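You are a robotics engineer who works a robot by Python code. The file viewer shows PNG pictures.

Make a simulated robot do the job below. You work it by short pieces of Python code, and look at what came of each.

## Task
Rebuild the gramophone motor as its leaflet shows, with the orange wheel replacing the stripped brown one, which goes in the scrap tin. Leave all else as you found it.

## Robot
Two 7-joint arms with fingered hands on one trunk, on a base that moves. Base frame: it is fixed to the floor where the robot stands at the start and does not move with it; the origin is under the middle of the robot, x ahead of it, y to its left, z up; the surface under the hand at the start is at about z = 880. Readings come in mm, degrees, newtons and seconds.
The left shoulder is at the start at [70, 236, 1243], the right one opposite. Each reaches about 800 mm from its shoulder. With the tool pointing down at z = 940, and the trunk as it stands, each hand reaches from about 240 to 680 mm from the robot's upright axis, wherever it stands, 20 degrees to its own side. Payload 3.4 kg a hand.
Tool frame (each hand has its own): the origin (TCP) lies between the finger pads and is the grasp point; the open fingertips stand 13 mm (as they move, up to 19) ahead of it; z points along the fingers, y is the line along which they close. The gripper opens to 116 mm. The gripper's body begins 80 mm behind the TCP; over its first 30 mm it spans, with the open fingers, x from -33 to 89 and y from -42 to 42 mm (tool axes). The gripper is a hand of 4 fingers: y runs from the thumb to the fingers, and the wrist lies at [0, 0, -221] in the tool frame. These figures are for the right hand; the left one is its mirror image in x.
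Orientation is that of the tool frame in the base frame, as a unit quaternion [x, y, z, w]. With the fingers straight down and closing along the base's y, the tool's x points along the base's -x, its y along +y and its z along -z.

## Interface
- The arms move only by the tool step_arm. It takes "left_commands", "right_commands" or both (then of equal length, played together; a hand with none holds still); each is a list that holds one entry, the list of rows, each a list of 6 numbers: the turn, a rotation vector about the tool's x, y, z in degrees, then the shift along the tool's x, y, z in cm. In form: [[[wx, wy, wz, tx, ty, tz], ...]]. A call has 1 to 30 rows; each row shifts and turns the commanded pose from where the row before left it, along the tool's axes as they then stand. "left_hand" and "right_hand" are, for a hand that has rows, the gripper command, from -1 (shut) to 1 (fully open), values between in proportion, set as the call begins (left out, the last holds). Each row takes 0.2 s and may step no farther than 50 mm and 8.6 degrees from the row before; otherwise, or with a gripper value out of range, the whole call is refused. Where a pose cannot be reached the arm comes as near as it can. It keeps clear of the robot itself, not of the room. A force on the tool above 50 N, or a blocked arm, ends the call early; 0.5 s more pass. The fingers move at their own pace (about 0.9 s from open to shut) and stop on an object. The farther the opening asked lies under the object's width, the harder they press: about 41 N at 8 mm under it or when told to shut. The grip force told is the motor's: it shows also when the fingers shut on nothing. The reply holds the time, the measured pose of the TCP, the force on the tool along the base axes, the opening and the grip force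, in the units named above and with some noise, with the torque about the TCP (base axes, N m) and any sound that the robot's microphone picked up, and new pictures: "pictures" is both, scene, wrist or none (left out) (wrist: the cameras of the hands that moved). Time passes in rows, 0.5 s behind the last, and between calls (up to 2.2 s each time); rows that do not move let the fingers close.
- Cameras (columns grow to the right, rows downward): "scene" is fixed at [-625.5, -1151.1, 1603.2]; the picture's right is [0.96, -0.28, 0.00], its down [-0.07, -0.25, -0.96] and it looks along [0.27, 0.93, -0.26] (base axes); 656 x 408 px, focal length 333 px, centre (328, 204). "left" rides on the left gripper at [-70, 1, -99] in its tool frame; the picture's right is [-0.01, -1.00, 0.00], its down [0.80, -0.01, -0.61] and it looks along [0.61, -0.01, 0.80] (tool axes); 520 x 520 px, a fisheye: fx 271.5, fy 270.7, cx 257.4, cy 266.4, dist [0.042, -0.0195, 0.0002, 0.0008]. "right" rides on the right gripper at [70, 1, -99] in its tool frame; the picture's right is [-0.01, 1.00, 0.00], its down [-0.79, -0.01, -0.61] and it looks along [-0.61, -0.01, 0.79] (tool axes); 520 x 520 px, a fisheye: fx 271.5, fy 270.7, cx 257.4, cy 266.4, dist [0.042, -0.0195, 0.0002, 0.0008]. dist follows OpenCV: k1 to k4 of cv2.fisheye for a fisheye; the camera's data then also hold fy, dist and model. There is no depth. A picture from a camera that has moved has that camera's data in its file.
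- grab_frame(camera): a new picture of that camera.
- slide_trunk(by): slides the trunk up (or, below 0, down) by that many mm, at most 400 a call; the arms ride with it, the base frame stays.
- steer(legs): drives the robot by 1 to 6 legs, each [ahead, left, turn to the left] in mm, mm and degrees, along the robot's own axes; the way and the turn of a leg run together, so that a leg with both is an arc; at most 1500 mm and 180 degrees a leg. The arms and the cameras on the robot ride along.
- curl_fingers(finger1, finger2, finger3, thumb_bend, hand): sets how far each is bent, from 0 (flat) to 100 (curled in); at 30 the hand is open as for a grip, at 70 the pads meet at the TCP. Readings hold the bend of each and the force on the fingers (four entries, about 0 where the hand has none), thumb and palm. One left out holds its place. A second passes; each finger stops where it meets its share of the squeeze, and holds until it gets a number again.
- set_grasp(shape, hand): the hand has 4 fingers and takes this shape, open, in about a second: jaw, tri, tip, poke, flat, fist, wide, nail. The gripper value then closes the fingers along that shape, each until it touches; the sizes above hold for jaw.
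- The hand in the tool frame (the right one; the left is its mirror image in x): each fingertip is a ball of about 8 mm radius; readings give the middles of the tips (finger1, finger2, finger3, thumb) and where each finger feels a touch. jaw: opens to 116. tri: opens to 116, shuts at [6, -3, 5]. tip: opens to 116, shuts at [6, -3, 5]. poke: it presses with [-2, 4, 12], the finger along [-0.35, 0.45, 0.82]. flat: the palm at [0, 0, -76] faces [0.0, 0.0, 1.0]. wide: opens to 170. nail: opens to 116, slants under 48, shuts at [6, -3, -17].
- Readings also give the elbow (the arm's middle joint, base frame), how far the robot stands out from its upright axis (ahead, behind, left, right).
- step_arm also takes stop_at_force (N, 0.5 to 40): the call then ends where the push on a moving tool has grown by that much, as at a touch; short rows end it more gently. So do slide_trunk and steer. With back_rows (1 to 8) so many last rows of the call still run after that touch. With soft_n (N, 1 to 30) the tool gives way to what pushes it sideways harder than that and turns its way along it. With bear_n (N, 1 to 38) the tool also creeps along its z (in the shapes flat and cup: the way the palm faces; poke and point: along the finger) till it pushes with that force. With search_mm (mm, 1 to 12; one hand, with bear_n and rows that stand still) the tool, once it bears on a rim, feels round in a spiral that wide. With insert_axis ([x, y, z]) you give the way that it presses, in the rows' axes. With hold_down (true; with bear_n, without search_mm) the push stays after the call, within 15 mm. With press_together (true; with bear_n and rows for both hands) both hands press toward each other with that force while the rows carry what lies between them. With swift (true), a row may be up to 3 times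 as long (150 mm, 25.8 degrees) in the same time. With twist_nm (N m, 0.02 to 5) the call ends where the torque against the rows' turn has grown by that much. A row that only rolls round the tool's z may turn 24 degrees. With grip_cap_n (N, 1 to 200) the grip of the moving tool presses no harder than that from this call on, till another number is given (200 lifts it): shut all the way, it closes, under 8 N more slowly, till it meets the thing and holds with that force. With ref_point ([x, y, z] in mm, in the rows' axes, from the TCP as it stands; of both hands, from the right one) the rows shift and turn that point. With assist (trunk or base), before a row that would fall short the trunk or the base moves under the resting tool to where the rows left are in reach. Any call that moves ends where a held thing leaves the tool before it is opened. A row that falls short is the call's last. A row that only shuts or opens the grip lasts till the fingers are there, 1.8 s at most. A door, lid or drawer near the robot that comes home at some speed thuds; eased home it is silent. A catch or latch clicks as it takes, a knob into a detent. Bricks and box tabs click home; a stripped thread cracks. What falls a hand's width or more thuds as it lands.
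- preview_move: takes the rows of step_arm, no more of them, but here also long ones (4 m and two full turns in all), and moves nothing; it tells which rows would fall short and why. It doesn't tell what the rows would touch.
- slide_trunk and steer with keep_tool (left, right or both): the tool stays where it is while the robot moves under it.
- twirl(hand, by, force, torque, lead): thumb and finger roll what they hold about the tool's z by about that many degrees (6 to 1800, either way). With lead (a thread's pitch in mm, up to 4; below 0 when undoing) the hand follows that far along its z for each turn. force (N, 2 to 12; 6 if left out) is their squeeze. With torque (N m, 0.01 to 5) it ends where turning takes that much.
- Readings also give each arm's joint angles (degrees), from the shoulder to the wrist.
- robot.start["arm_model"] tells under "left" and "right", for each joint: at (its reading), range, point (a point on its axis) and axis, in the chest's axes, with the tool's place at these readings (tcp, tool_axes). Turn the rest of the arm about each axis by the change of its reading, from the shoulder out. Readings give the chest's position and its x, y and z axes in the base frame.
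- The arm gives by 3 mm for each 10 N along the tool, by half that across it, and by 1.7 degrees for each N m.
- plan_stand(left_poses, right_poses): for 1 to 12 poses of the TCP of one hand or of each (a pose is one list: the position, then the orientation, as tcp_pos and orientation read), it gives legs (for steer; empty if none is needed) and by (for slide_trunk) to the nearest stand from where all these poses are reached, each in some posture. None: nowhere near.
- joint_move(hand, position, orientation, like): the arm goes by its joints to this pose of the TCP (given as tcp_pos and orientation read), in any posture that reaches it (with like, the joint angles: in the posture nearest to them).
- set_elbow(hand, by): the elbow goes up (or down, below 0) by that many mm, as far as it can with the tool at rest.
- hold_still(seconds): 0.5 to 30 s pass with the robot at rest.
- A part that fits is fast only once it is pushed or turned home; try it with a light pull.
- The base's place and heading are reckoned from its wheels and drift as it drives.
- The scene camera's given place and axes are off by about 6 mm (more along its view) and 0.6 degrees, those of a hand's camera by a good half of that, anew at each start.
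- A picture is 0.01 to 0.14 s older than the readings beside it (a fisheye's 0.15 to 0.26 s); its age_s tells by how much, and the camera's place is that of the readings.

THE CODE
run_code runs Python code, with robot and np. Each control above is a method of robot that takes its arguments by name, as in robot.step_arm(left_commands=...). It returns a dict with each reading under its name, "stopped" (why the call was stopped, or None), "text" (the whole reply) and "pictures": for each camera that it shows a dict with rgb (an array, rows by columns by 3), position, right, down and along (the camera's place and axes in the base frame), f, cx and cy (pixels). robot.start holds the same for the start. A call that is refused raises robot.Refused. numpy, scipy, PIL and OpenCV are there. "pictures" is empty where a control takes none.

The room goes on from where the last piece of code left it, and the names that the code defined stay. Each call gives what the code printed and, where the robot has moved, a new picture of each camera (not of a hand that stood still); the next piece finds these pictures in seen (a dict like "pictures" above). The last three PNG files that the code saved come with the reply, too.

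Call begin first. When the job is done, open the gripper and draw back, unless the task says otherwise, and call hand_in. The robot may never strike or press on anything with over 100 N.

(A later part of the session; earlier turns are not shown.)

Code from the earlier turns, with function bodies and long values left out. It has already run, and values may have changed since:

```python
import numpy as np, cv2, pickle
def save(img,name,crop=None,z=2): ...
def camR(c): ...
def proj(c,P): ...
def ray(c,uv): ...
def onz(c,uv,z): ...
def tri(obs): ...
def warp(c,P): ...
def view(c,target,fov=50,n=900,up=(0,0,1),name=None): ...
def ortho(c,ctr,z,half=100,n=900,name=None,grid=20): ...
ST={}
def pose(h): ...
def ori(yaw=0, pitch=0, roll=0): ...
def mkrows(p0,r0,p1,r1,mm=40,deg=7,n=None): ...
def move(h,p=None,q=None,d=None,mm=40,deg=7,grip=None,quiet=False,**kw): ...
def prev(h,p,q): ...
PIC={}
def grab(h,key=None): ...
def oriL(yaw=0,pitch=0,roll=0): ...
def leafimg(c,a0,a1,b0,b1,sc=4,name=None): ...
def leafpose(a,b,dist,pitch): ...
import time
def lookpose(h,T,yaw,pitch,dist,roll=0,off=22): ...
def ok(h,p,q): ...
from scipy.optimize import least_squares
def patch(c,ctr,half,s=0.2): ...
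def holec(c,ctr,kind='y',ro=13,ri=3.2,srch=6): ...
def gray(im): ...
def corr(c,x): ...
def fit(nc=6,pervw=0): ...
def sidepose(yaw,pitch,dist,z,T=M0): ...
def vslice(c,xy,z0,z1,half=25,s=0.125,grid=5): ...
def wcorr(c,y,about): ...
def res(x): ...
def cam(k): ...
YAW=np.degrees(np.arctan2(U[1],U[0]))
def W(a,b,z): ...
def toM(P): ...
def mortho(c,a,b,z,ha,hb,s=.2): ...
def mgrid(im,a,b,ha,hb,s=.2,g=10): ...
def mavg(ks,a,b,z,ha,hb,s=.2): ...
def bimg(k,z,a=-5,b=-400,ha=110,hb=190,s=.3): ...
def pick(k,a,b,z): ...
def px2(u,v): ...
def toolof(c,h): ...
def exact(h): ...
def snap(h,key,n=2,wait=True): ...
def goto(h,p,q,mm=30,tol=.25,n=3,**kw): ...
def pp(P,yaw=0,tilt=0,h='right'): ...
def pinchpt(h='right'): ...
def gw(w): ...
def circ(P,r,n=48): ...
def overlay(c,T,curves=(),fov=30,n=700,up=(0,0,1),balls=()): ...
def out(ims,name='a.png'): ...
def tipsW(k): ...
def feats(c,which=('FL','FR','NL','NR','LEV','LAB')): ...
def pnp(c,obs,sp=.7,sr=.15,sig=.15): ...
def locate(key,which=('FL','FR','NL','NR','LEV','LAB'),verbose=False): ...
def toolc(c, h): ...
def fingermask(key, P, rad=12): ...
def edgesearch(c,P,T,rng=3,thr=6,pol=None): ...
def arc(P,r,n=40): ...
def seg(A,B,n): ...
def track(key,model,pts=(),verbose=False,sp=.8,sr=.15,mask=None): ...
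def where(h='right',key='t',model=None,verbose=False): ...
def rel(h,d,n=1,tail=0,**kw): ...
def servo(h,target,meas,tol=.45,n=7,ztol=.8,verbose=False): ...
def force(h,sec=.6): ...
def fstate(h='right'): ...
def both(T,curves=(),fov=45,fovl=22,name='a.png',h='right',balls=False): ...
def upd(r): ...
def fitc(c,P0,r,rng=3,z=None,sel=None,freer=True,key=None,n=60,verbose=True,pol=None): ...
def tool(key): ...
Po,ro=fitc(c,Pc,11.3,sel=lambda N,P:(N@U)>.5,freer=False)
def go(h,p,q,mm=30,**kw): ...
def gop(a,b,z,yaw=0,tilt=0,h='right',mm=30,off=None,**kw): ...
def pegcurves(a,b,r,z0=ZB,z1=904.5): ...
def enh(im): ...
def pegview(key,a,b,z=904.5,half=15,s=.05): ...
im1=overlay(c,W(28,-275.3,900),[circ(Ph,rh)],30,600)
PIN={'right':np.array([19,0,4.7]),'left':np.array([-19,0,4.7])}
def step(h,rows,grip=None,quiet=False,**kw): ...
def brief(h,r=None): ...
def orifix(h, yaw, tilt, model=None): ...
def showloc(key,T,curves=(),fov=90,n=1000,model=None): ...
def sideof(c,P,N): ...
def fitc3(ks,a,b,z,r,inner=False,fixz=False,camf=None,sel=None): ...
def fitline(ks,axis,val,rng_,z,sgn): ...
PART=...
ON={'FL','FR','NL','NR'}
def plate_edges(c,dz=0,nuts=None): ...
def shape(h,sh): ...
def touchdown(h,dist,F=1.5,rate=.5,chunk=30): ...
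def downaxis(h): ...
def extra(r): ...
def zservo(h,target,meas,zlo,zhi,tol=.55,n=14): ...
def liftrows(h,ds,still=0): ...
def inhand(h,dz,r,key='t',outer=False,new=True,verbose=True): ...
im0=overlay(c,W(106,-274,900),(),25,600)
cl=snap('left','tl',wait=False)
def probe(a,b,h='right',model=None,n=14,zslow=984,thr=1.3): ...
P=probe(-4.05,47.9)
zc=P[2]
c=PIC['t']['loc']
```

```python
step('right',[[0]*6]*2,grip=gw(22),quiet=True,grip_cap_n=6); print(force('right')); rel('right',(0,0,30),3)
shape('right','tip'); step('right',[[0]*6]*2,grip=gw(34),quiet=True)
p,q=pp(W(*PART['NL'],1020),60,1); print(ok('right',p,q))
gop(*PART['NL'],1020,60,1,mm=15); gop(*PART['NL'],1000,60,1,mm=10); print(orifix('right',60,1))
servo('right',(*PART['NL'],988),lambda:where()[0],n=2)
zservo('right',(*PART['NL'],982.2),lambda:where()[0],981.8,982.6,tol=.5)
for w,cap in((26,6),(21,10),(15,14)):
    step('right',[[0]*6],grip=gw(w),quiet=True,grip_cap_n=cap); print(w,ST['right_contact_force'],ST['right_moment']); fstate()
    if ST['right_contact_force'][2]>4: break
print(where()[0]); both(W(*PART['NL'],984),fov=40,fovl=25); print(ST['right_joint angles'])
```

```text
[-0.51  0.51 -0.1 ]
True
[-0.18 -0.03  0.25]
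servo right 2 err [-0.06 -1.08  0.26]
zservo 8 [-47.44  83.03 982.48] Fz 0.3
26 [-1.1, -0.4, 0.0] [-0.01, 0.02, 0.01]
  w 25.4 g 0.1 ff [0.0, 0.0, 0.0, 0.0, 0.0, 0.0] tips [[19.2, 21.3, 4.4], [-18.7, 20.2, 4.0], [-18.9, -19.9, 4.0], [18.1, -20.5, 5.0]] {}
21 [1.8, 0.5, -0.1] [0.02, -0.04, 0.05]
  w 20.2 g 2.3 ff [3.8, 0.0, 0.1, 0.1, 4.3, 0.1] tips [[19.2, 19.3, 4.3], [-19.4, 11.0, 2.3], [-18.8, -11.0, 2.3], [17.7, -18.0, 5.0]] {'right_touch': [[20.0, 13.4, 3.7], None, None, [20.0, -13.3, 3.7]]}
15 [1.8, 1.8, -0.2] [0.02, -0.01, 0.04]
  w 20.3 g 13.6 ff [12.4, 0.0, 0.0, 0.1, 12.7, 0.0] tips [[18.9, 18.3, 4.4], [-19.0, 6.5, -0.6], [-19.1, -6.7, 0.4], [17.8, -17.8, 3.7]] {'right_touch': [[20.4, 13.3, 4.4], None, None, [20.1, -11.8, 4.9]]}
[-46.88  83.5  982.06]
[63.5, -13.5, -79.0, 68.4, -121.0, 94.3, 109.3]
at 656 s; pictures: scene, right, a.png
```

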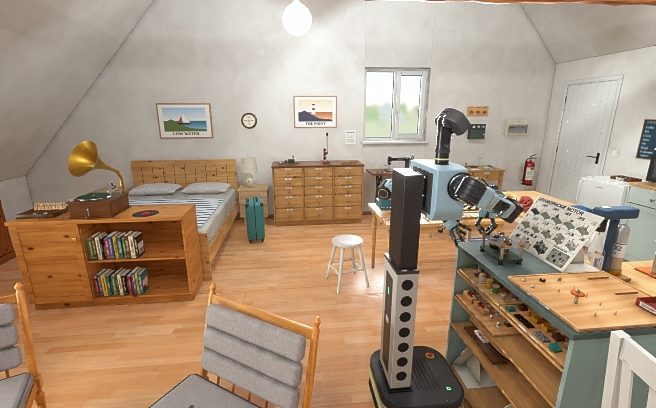

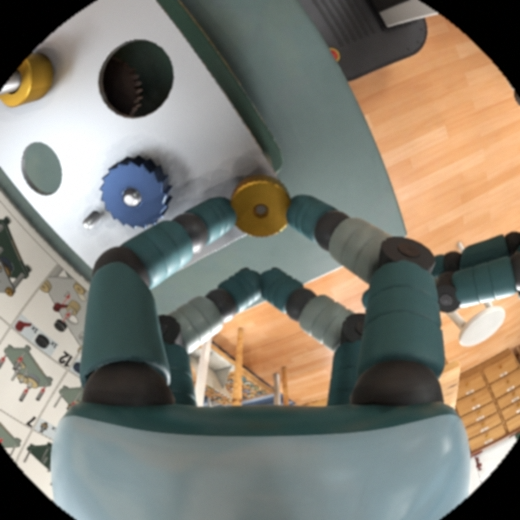

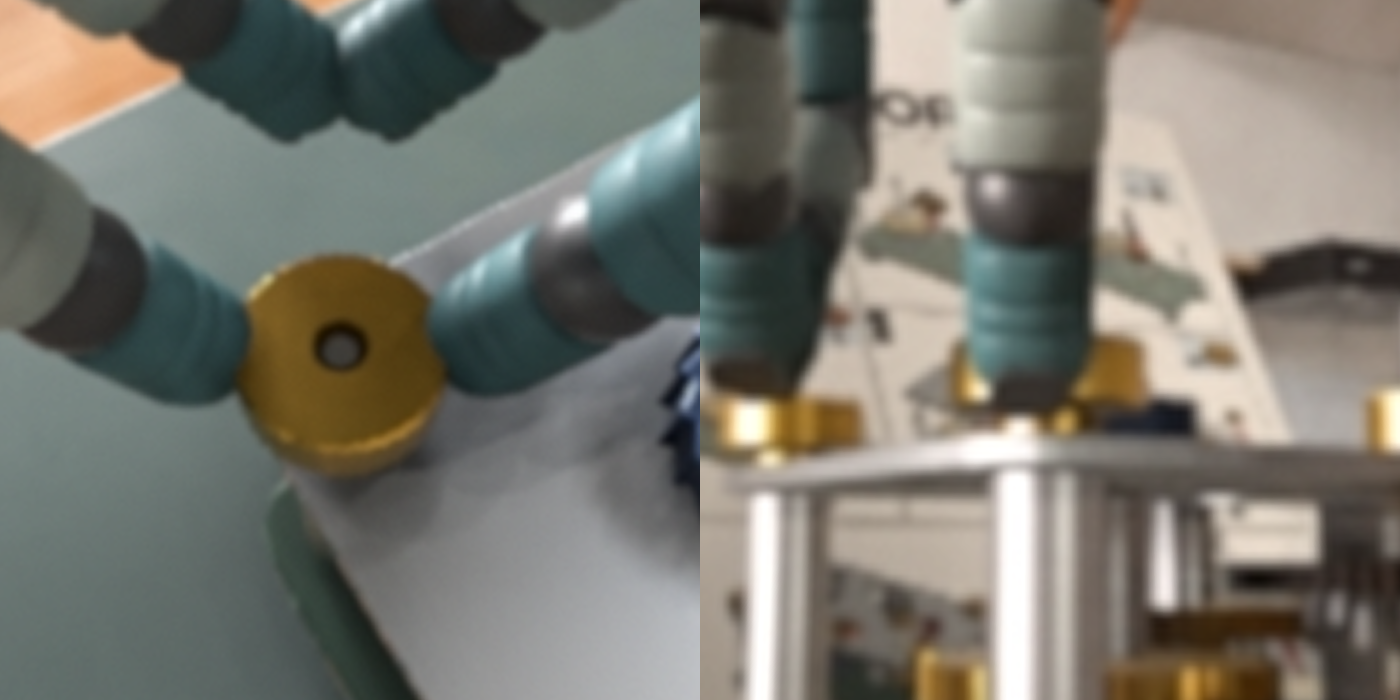

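```python
def turn(h,deg,per=4,rise=0,ref=None,**kw):
    n=int(np.ceil(abs(deg)/per)); up=pose(h)[1].inv().apply([0,0,1]) if kw.pop('world',False) else np.array([0,0,-1.])
    row=[float(x) for x in up*deg/n]+[float(x) for x in up*rise/10/n]
    kw.setdefault('quiet',True)
    return step(h,[row]*n,ref_point=[float(x) for x in (PIN[h] if ref is None else ref)],**kw)
def mz(h='right'):
    F=np.array(ST[h+'_contact_force']);M=np.array(ST[h+'_moment']); r_=pose(h)[1].apply(PIN[h])/1000
    return (M-np.cross(r_,F))[2].round(3)
for i in range(5):
    r=turn('right',6,3,ref=(19.8,0,4.7),twist_nm=.3,world=True); print(ST['right_contact_force'],'Mz',mz(),ST['right_finger forces'],ST.get('right_touch'))
    if r['stopped']: break
print(where()[0]); both(W(*PART['NL'],984),fov=40,fovl=25)
```

```text
[2.4, 0.1, 0.4] Mz -0.026 [12.2, 0.0, 0.0, 0.0, 13.6, 0.0] [[20.0, 12.5, 4.4], None, None, [18.4, -12.3, 4.5]]
[2.6, 1.5, 1.4] Mz -0.019 [12.7, 0.1, 0.0, 0.0, 14.1, 0.0] [[20.2, 12.7, 4.2], None, None, [18.4, -12.3, 4.0]]
[3.2, 3.2, -0.2] Mz -0.012 [12.9, 0.1, 0.0, 0.0, 14.1, 0.0] [[19.7, 12.5, 3.8], None, None, [20.4, -12.7, 3.7]]
[2.5, 2.6, -0.3] Mz -0.041 [13.2, 0.0, 0.0, 0.0, 14.3, 0.0] [[19.2, 12.6, 3.9], None, None, [19.6, -13.1, 4.3]]
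[1.9, 4.6, 0.7] Mz -0.048 [14.0, 0.1, 0.1, 0.1, 14.5, 0.0] [[20.5, 13.3, 4.9], None, None, [19.5, -13.5, 3.8]]
[-48.18  83.93 981.96]
at 661 s; pictures: scene, right, a.png
```

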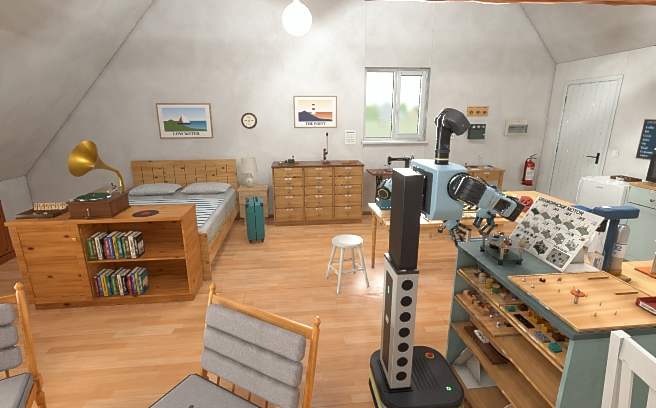

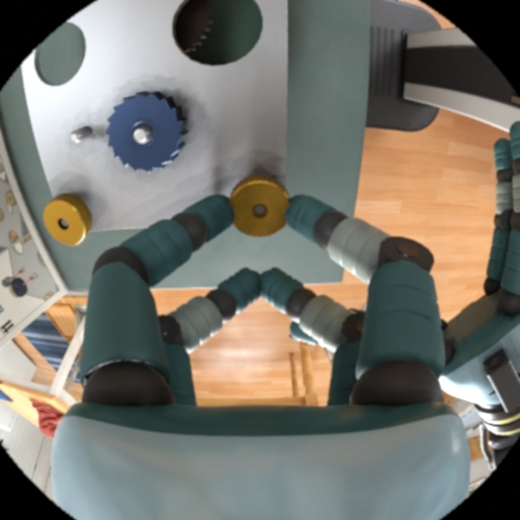

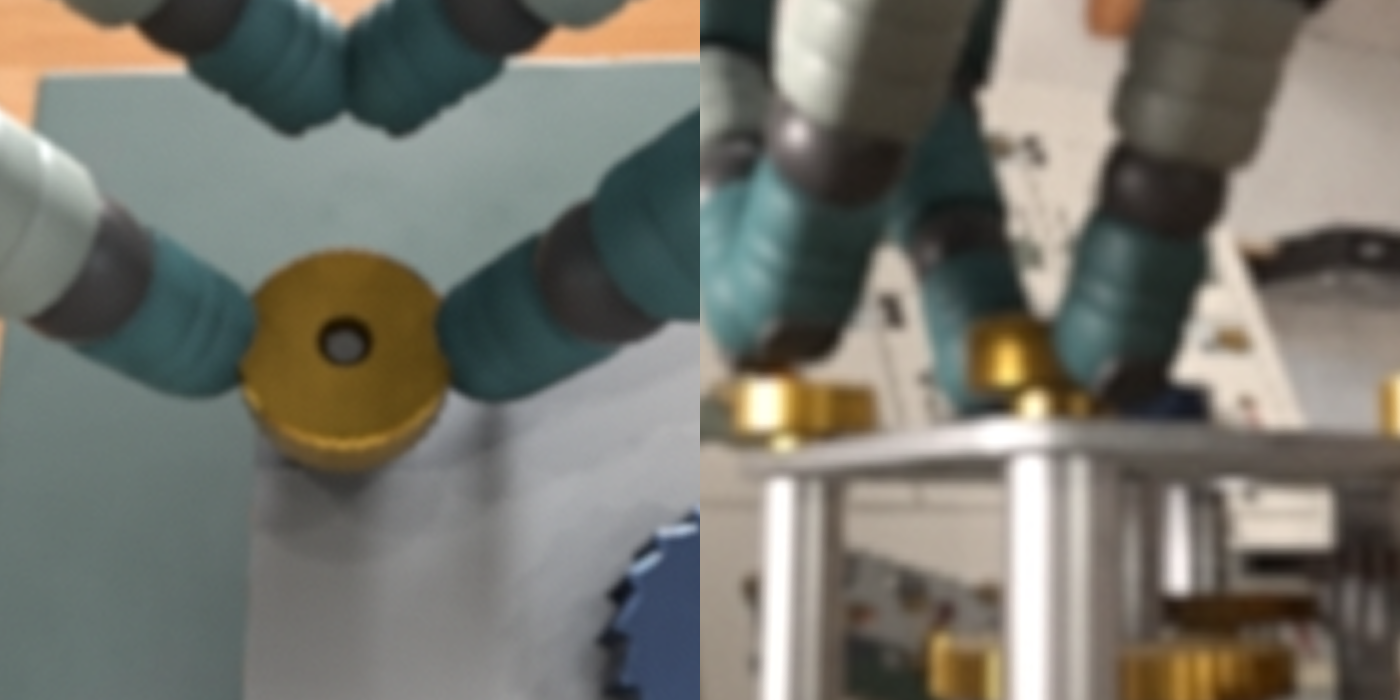

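```python
def relax(h='right',k=.2,n=4,tol=1.2,z=False):
    for i in range(n):
        F=force(h,.5)
        if np.hypot(F[0],F[1])<tol and (not z or abs(F[2])<tol): break
        rel(h,(F[0]*k,F[1]*k,F[2]*k*1.5 if z else 0))
    return F
print(relax(),where()[0])
r=rel('right',(0,0,8),8,stop_at_force=9); print(ST['right_contact_force']); fstate(); print(where()[0],ST['right_contact_force'])
both(W(*PART['NL'],984),fov=40,fovl=25)
```

```text
[-0.86  0.24  0.4 ] [-47.71  84.55 982.64]
  STOP: stopped in row 8 (right hand): the force on the tool changed by as much as was asked; the commanded pose now l
[-1.2, 2.5, 2.5]
  w 16.0 g 12.9 ff [16.8, 0.0, 0.0, 0.0, 12.9, 0.0] tips [[19.1, 12.4, 2.2], [-19.0, 6.5, -0.6], [-19.1, -6.7, 0.4], [18.1, -11.9, 1.9]] {'right_touch': [[20.8, 12.7, 11.0], None, None, [20.7, -13.2, 11.6]]}
[-48.06  85.42 989.95] [-0.4, 1.3, 4.2]
at 669 s; pictures: scene, right, a.png
```

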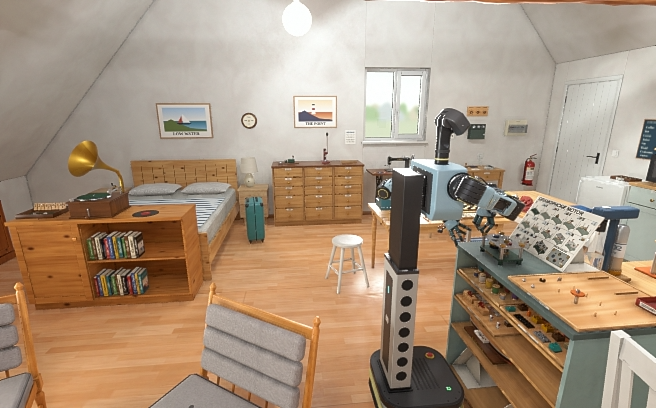

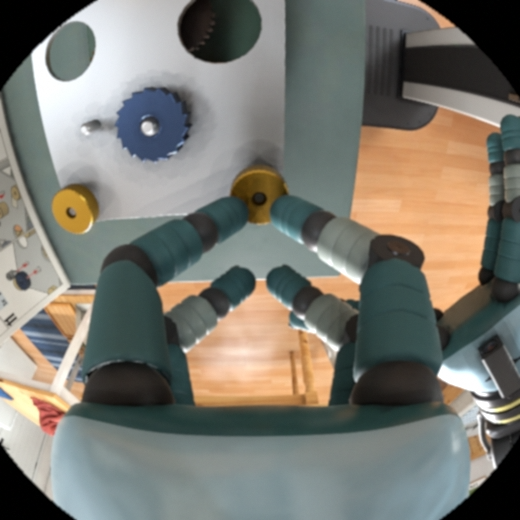

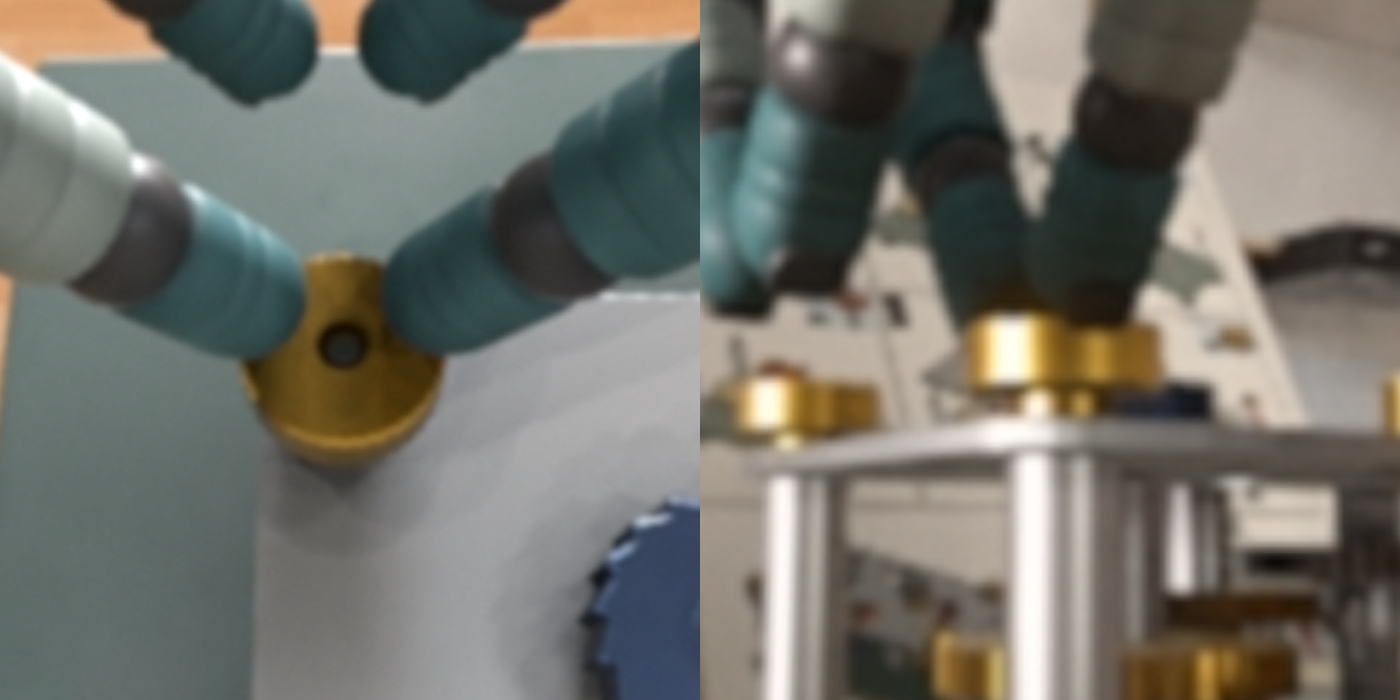

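```python
ON.discard('NL')
def nutz(key,nm,z0):
    c=PIC[key]['loc']; z=z0
    for rg in(4,2,1.2):
        P,T,N=arc(W(*PART[nm],z),12.85,72); m=(sideof(c,P,N)<-.2)&fingermask(key,P,10)
        e,n,g=edgesearch(c,P[m],T[m],rg); d=ray(c,e[g]); p=c['position']; C=W(*PART[nm],0)
        f=lambda x:np.hypot(*((p+d*((x[0]-p[2])/d[:,2])[:,None])-C)[:,:2].T)-12.85
        z=least_squares(f,[z],loss='cauchy',f_scale=.15).x[0]
    return z
def yawnow(h='right'):
    x=pose(h)[1].apply([-1,0,0] if h=='right' else [1,0,0]); return (np.degrees(np.arctan2(x[1],x[0]))-YAW+30)%360-30
rel('right',(0,0,2)); step('right',[[0]*6]*2,grip=gw(34),quiet=True,grip_cap_n=6)
r=turn('right',45-yawnow(),8,world=True); print(orifix('right',45,0))
servo('right',(*PART['NL'],982.7),lambda:where()[0],n=5); z0=nutz('t','NL',985.4); print('nut top',z0)
for w,cap in((25,6),(19,7)): step('right',[[0]*6],grip=gw(w),quiet=True,grip_cap_n=cap)
print(relax()); fstate(); Ph,rh,o=inhand('right',z0-982.7,12.85,outer=True)
for i in range(4):
    r=turn('right',50,7.2,rise=.25,ref=(o[0],o[1],4.7),twist_nm=.25); print(round(yawnow()),ST['right_contact_force'],'Mz',mz(),ST['right_finger forces'],ST['right_joint angles'])
    if r['stopped']: break
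P,q=where(); print(P,'nut top',nutz('t','NL',986.4)); both(W(*PART['NL'],984),fov=40,fovl=25)
```

```text
[-0.27  1.27  0.21]
servo right 2 err [ 0.15  0.38 -0.05]
nut top 984.4059443728955
[-0.2  -0.55 -0.5 ]
  w 20.2 g 4.0 ff [2.4, 0.0, 0.0, 0.1, 3.2, 0.0] tips [[18.8, 19.1, 5.7], [-19.0, 13.8, 2.5], [-19.2, -14.2, 3.2], [18.0, -19.0, 5.1]] {'right_touch': [[17.8, 12.6, 5.0], None, None, [17.5, -12.4, 5.4]]}
inhand [18.7  -0.28  2.99] r 12.84 offset from pinch (a,b) [0.41 0.  ]
95 [0.9, 0.1, 0.2] Mz -0.037 [4.7, 0.0, 0.0, 0.1, 4.7, 0.0] [67.3, -13.8, -83.8, 68.5, -114.4, 92.2, 76.8]
145 [-1.1, -0.1, 0.7] Mz -0.024 [2.5, 0.0, 0.0, 0.1, 1.6, 0.0] [69.8, -11.3, -87.5, 73.7, -110.5, 90.4, 30.9]
195 [-0.7, -0.6, -0.3] Mz 0.0 [3.7, 0.0, 0.0, 0.1, 3.2, 0.0] [73.5, -7.4, -91.4, 79.2, -106.0, 87.4, -16.6]
245 [1.1, 3.4, -0.5] Mz -0.001 [5.4, 0.0, 0.0, 0.0, 7.1, 0.0] [76.1, -5.3, -93.5, 80.0, -103.0, 85.4, -67.5]
[-47.21  85.16 983.6 ] nut top 986.6518873064282
at 688 s; pictures: scene, right, a.png
```

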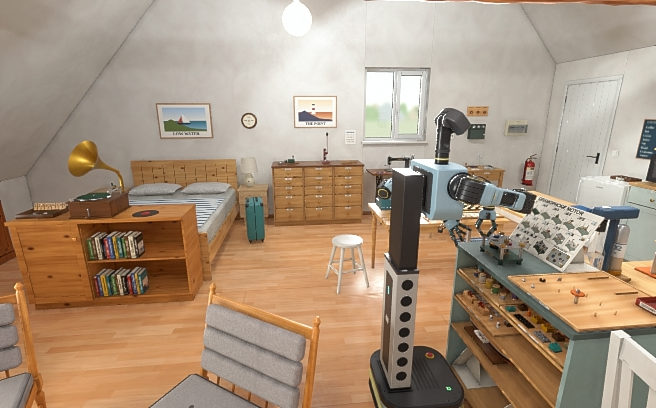

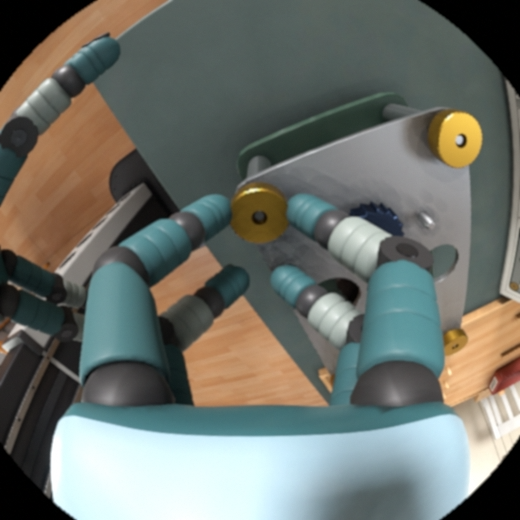

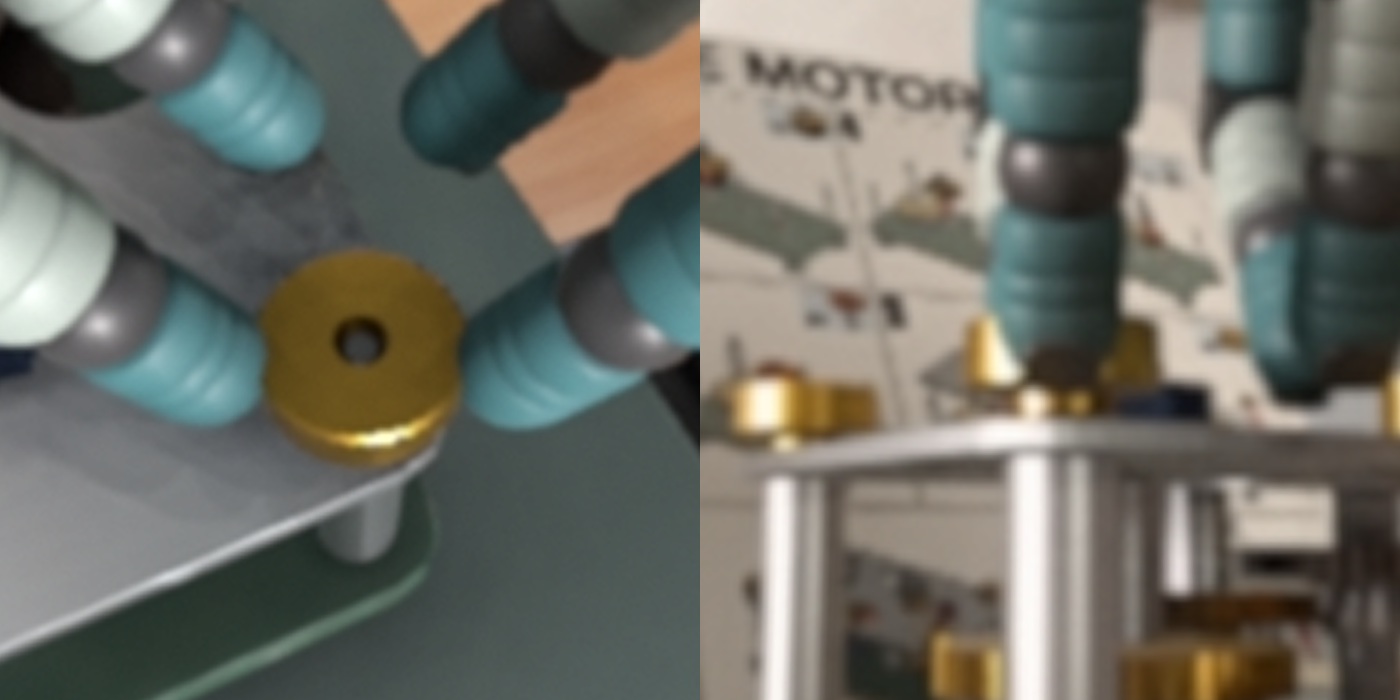

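```python
step('right',[[0]*6]*2,grip=gw(34),quiet=True); rel('right',(0,0,20),2); turn('right',45-yawnow(),8,world=True)
snap('left','tl',3)
def rawview(key,ref,T,fov,n=600):
    c=dict(cam(ref)); c['rgb']=PIC[key]['rgb']; return view(c,T,fov,n)['rgb']
def rawslice(key,ref,xy,z0,z1,half,s):
    c=dict(cam(ref)); c['rgb']=PIC[key]['rgb']; return vslice(c,xy,z0,z1,half,s)
out([rawslice(k,'ls2',W(*PART['NL'],0),962,997,17,.05) for k in('ls2','tl')])
```

```text
at 697 s; pictures: scene, right, a.png
```

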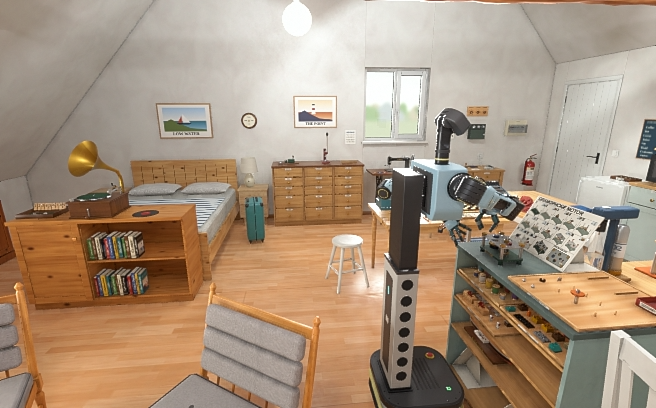

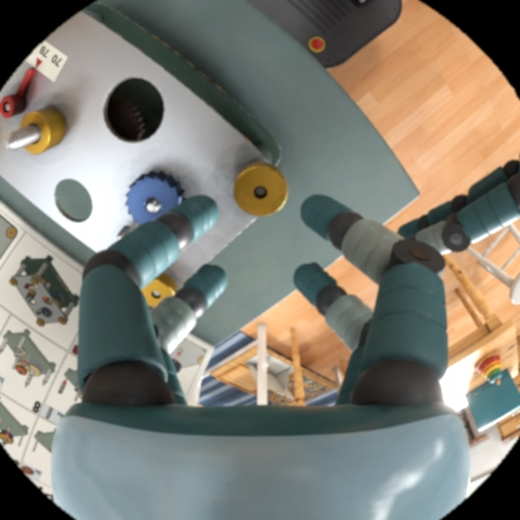

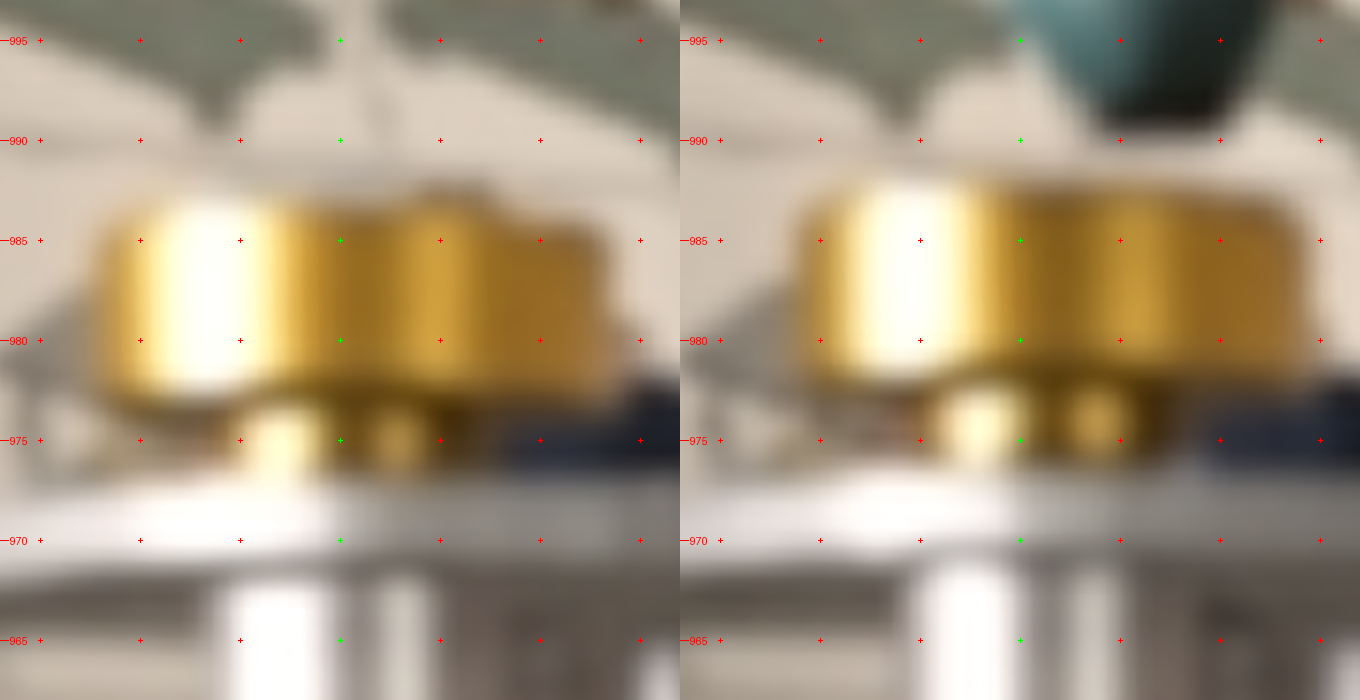

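```python
TURNS={'NL':230.}
PITCH=1.0
def nut_top(nm): return 985.4+TURNS[nm]/360*PITCH
def unscrew(nm,y0,y1,nmax,h='right',look=None):
    for k in range(nmax):
        if abs(yawnow(h)-y0)>3: turn(h,y0-yawnow(h),8.2,world=True)
        orifix(h,y0,0)
        zt=max(982.7,nut_top(nm)-4.2)
        e=servo_q(h,(*PART[nm],zt))
        step(h,[[0]*6]*2,grip=gw(16),quiet=True,grip_cap_n=7)
        ff=ST[h+'_finger forces']
        if min(ff[0],ff[4])<2: step(h,[[0]*6]*2,quiet=True); ff=ST[h+'_finger forces']
        if ST[h+'_contact_force'][2]>5 or min(ff[0],ff[4])<2: print('bad grip',ST[h+'_contact_force'],ff); return 'bad'
        o=inhand(h,nut_top(nm)-zt,12.85,outer=True,verbose=False)[2]
        if abs(abs(o[0])-19)>2 or abs(o[1])>1.5: o=PIN[h]
        r=turn(h,y1-y0,7.5,rise=PITCH*(y1-y0)/360,ref=(o[0],o[1],4.7),twist_nm=.25); F1=np.array(ST[h+'_contact_force']); m=mz(h)
        TURNS[nm]+=yawnow(h)-y0
        if r['stopped']: return 'stopped'
        rel(h,(0,0,2.5),1); F2=force(h,.5)
        print(nm,'turns %.2f'%(TURNS[nm]/360),'F',F1,'Mz',m,'pull',F2[2],'ff',ST[h+'_finger forces'][0],'e',e)
        if F2[2]>-1.3:
            rel(h,(0,0,2),1); F3=force(h,.5); print('   more',F3,ST.get(h+'_touch'))
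            if F3[2]>-1.3: return 'free?'
            rel(h,(0,0,-2))
        rel(h,(0,0,-2.2)); step(h,[[0]*6],grip=gw(33),quiet=True)
    return 'on'
def servo_q(h,target,tol=.6,n=4,model=None):
    for i in range(n+1):
        e=np.asarray(target,float)-where(h,model=model)[0]
        if (np.hypot(e[0],e[1])<tol and abs(e[2])<.7) or i==n: break
        rel(h,e*(1 if np.linalg.norm(e)>2 else .65),max(1,int(np.ceil(np.linalg.norm(e)/8))))
    return e
t0=time.time()
servo_q('right',(*PART['NL'],988),n=1)
res=unscrew('NL',45,250,4); print(res,time.time()-t0)
snap('left','tl',3); out([rawslice(k,'ls2',W(*PART['NL'],0),962,1002,17,.06) for k in('ls2','tl')])
```

```text
NL turns 1.21 F [0.1 2.3 0.9] Mz -0.041 pull -2.6 ff 6.4 e [-0.02  0.26  0.31]
NL turns 1.78 F [-2.4 -1.9 -0.7] Mz -0.011 pull -3.2 ff 5.7 e [-0.4   0.35  0.52]
NL turns 2.35 F [-0.4 -0.7  0.5] Mz 0.04 pull -2.8 ff 5.7 e [-0.16  0.1   0.25]
NL turns 2.92 F [0.1 2.2 1.1] Mz -0.04 pull -4.0 ff 5.1 e [-0.41  0.2  -0.36]
on 299.9377272129059
at 776 s; pictures: scene, right, a.png
```

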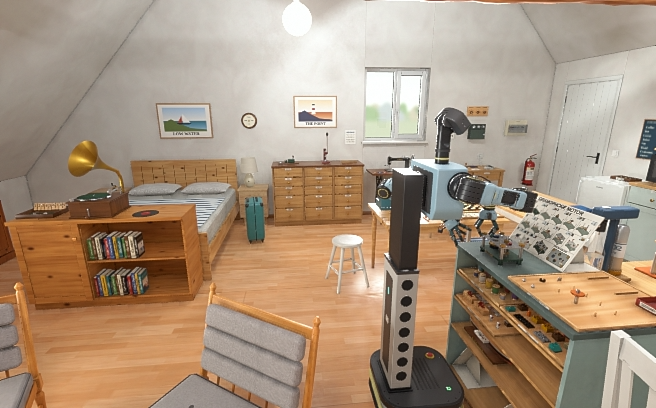

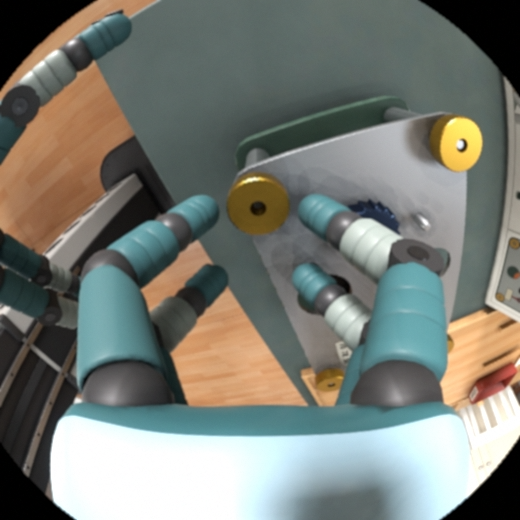

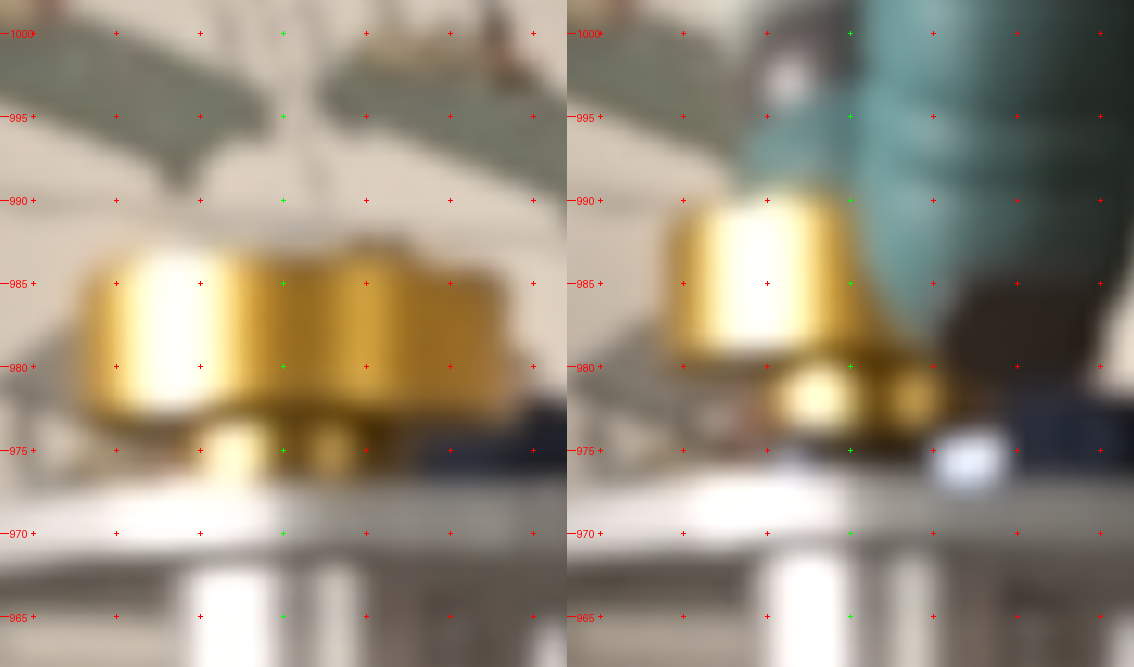

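```python
t0=time.time(); robot.grab_frame(camera='right'); print('grab',time.time()-t0)
t0=time.time(); upd(robot.hold_still(seconds=2)); print('hold2',time.time()-t0)
t0=time.time(); c0=ST['clock']; track('t',plate_edges); print('track',time.time()-t0)
t0=time.time(); c0=ST['clock']; r=turn('right',45-yawnow(),23,world=True,swift=True); print('back',time.time()-t0,ST['clock']-c0,yawnow(),ST['right_contact_force'],where()[0])
```

```text
grab 1.682422161102295
hold2 2.5946695804595947
track 0.07544279098510742
back 2.552100419998169 2.400000000000091 44.74510361545502 [0.5, 0.1, 0.9] [-47.94  80.84 983.65]
at 781 s; pictures: scene, right
```

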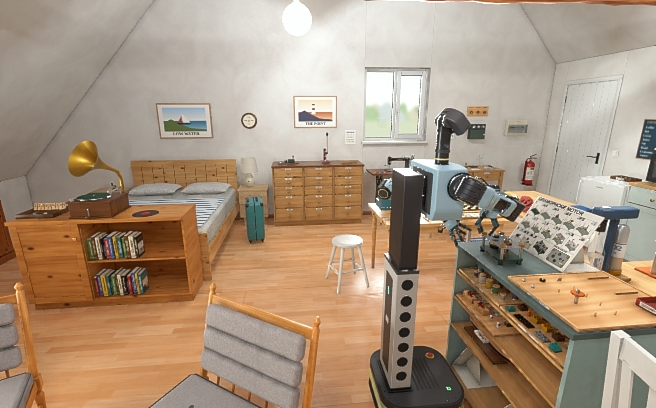

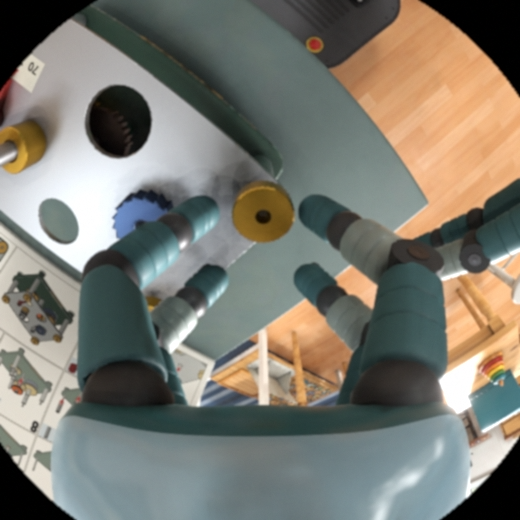

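```python
def unscrew(nm,y0,y1,nmax,h='right',pulls=True):
    o=PIN[h]
    for k in range(nmax):
        if abs(yawnow(h)-y0)>3: turn(h,y0-yawnow(h),14,world=True,swift=True,ref=(o[0],o[1],4.7))
        if k%3==0: orifix(h,y0,0)
        zt=max(982.7,nut_top(nm)-4.2)
        e=servo_q(h,(*PART[nm],zt),tol=.7,n=3)
        step(h,[[0]*6]*2,grip=gw(16),quiet=True,grip_cap_n=7)
        ff=ST[h+'_finger forces']
        if min(ff[0],ff[4])<2: step(h,[[0]*6]*2,quiet=True); ff=ST[h+'_finger forces']
        if ST[h+'_contact_force'][2]>5 or min(ff[0],ff[4])<2: print('bad grip',ST[h+'_contact_force'],ff); return 'bad'
        ya=yawnow(h)
        r=turn(h,y1-y0,7.5,rise=PITCH*(y1-y0)/360,ref=(o[0],o[1],4.7),twist_nm=.3); F1=np.array(ST[h+'_contact_force']); m=mz(h)
        TURNS[nm]+=yawnow(h)-ya
        if r['stopped']: return 'stopped'
        F2=np.zeros(3)
        if pulls is True or TURNS[nm]/360>pulls:
            rel(h,(0,0,2.5),1); F2=force(h,.5)
            if F2[2]>-1.5:
                rel(h,(0,0,2),1); F3=force(h,.5); print('   more',F2,F3,ST.get(h+'_touch'))
                if F3[2]>-1.5: print(nm,'turns %.2f'%(TURNS[nm]/360)); return 'free?'
                rel(h,(0,0,-2))
            rel(h,(0,0,-2.2))
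        print(nm,'turns %.2f'%(TURNS[nm]/360),'F',F1,'Mz',m,'pull',F2[2],'ff',ST[h+'_finger forces'][0],'e',e)
        step(h,[[0]*6],grip=gw(33),quiet=True)
    return 'on'
t0=time.time()
res=unscrew('NL',45,250,8); print(res,time.time()-t0)
snap('left','tl',2); out([rawslice(k,'ls2',W(*PART['NL'],0),962,1007,17,.07) for k in('ls2','tl')])
```

```text
NL turns 3.49 F [-2.5 -1.3  1.3] Mz -0.058 pull -1.5 ff 5.4 e [-0.13 -0.12  0.58]
NL turns 4.05 F [-1.5  0.4  2.1] Mz -0.018 pull -2.4 ff 5.9 e [ 0.15  0.34 -0.04]
   more [-0.18 -1.16  0.2 ] [ 0.37 -0.33 -0.7 ] [[20.6, 13.1, 3.6], None, None, [19.5, -13.5, 3.9]]
NL turns 4.62
free? 139.4251594543457
at 829 s; pictures: scene, right, a.png
```

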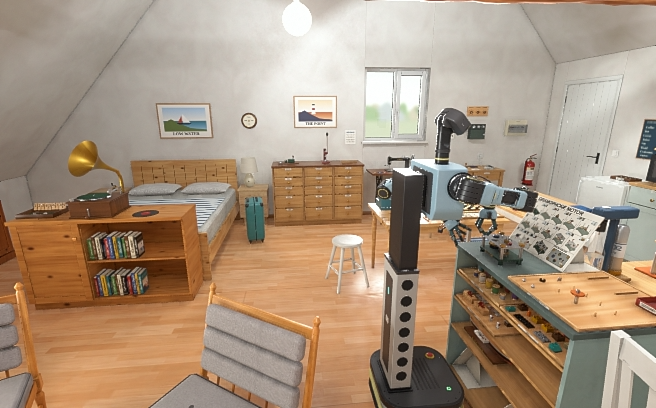

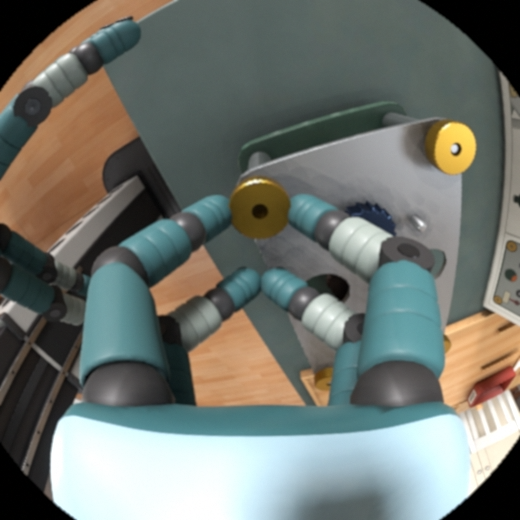

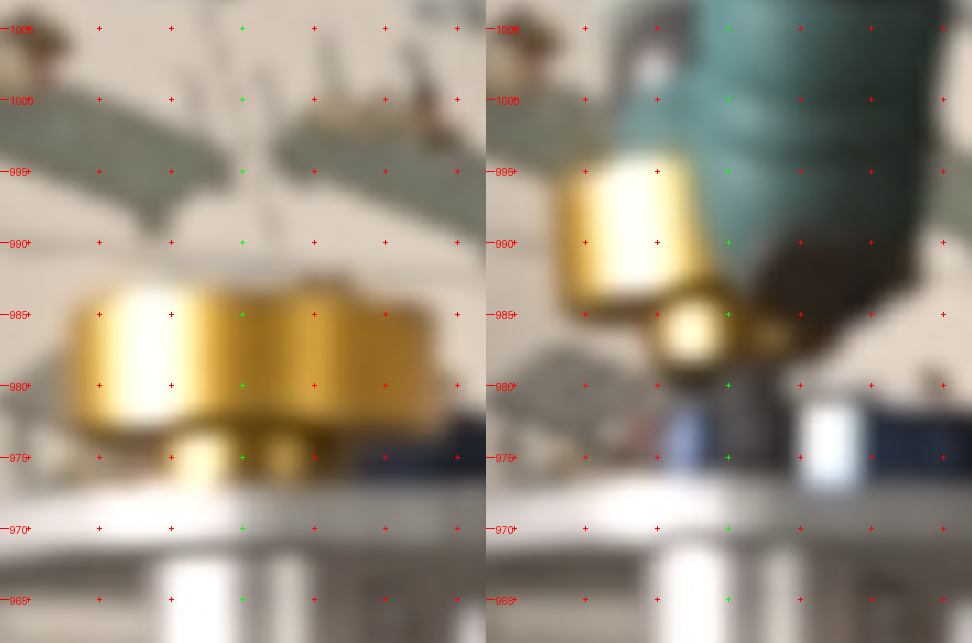

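```python
r=rel('right',(0,0,14),7,stop_at_force=3); fstate(); rel('right',(0,0,25),2)
turn('right',0-yawnow(),8,world=True)
Ph,rh,o=inhand('right',4.2,3.1); Po,ro,oo=inhand('right',4.2,12.85,outer=True,new=False)
snap('left','tl',2,wait=False); im0=overlay(cam('t'),Ph,[circ(Ph,rh),circ(Po,ro)],25,500); im1=overlay(cam('tl'),Ph-[0,0,5],(),20,500)
gop(-20,60,1045); gop(109,-348.5,1030); gop(109,-348.5,952,mm=20)
Ph,rh,o=inhand('right',4.2,3.1); print('held at',toM(Ph))
def pegview(key,a,b,z=902.5,half=12.5,s=.05):
    c=cam(key); return mgrid(enh(mortho(c,a,b,z,half,half,s)),a,b,half,half,s,2)
out([im0,im1,pegview('t',107,-348.5)])
```

```text
w 22.2 g 3.4 ff [2.6, 0.0, 0.1, 0.0, 2.5, 0.1] tips [[18.8, 18.8, 4.5], [-19.2, 14.8, 3.5], [-19.1, -12.5, 2.8], [19.0, -19.5, 4.2]] {'right_touch': [[19.5, 12.6, 3.7], None, None, [20.1, -13.7, 3.7]]}
Traceback (most recent call last):
  File "code78", line 3, in <module>
    turn('right',0-yawnow(),8,world=True)
    ~~~~^^^^^^^^^^^^^^^^^^^^^^^^^^^^^^^^^
  File "code71", line 6, in turn
    return step(h,[row]*n,ref_point=[float(x) for x in (PIN[h] if ref is None else ref)],**kw)
  File "code39", line 6, in step
    r=upd(robot.step_arm(**a,**kw))
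          ~~~~~~~~~~~~~~^^^^^^^^^^
Refused: the rows must be a list of 1 to 30 entries
at 832 s; pictures: scene, right
```

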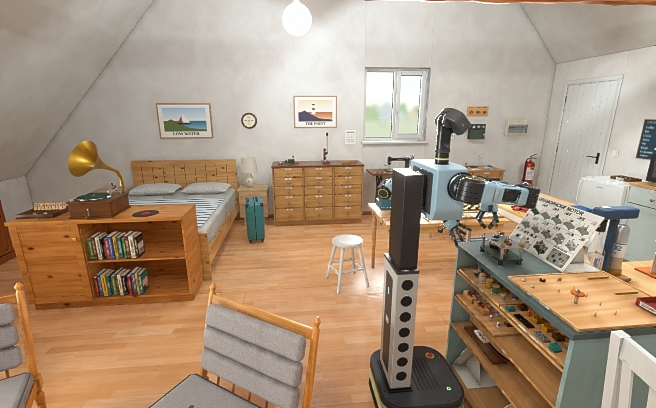

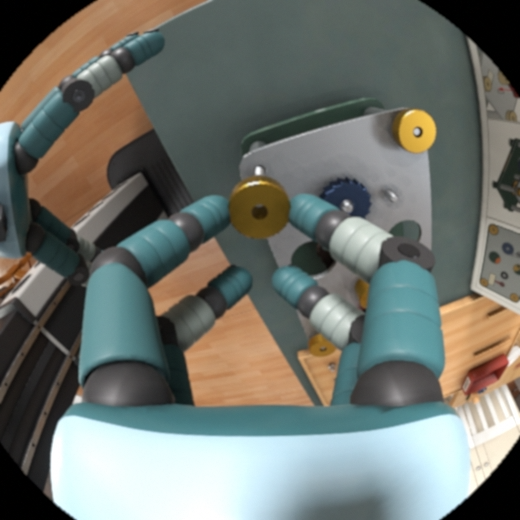

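```python
def turn(h,deg,per=4,rise=0,ref=None,**kw):
    n=max(1,int(np.ceil(abs(deg)/per))); up=pose(h)[1].inv().apply([0,0,1]) if kw.pop('world',False) else np.array([0,0,-1.])
    row=[float(x) for x in up*deg/n]+[float(x) for x in up*rise/10/n]
    kw.setdefault('quiet',True)
    while n>0:
        k=min(n,30); n-=k; r=step(h,[row]*k,ref_point=[float(x) for x in (PIN[h] if ref is None else ref)],**kw)
        if r['stopped']: break
    return r
step('right',[[0]*6]*2,grip=-1,quiet=True,grip_cap_n=7); fstate()
turn('right',0-yawnow(),8,world=True); fstate()
Ph,rh,o=inhand('right',4.2,3.1); Po,ro,oo=inhand('right',4.2,12.85,outer=True,new=False)
snap('left','tl',2,wait=False); im0=overlay(cam('t'),Ph,[circ(Ph,rh),circ(Po,ro)],25,500); im1=overlay(cam('tl'),Ph-[0,0,5],(),20,500)
gop(-20,60,1045); gop(109,-348.5,1030); gop(109,-348.5,952,mm=20)
Ph,rh,o=inhand('right',4.2,3.1); print('held at',toM(Ph))
def pegview(key,a,b,z=902.5,half=12.5,s=.05):
    c=cam(key); return mgrid(enh(mortho(c,a,b,z,half,half,s)),a,b,half,half,s,2)
out([im0,im1,pegview('t',107,-348.5)])
```

```text
w 22.2 g 3.1 ff [2.5, 0.0, 0.0, 0.1, 2.5, 0.1] tips [[18.8, 18.8, 4.5], [-19.2, 14.8, 3.5], [-19.1, -12.5, 2.8], [19.0, -19.5, 4.2]] {'right_touch': [[20.3, 12.9, 3.7], None, None, [19.9, -12.7, 4.3]]}
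  w 21.2 g 3.1 ff [2.6, 0.1, 0.1, 0.1, 2.6, 0.1] tips [[19.2, 18.0, 3.4], [-18.7, 13.8, 2.6], [-19.3, -12.2, 3.1], [18.7, -19.0, 5.6]] {'right_touch': [[20.5, 11.9, 3.4], None, None, [20.2, -13.4, 4.6]]}
inhand [20.61 -0.72  0.53] r 3.20 offset from pinch (a,b) [-1.53 -0.73]
inhand [20.66 -0.67  0.53] r 12.84 offset from pinch (a,b) [-1.59 -0.67]
inhand [20.98 -0.3   0.49] r 2.81 offset from pinch (a,b) [-2.  -0.3]
held at [ 107.32 -351.    958.46]
at 848 s; pictures: scene, right, a.png
```

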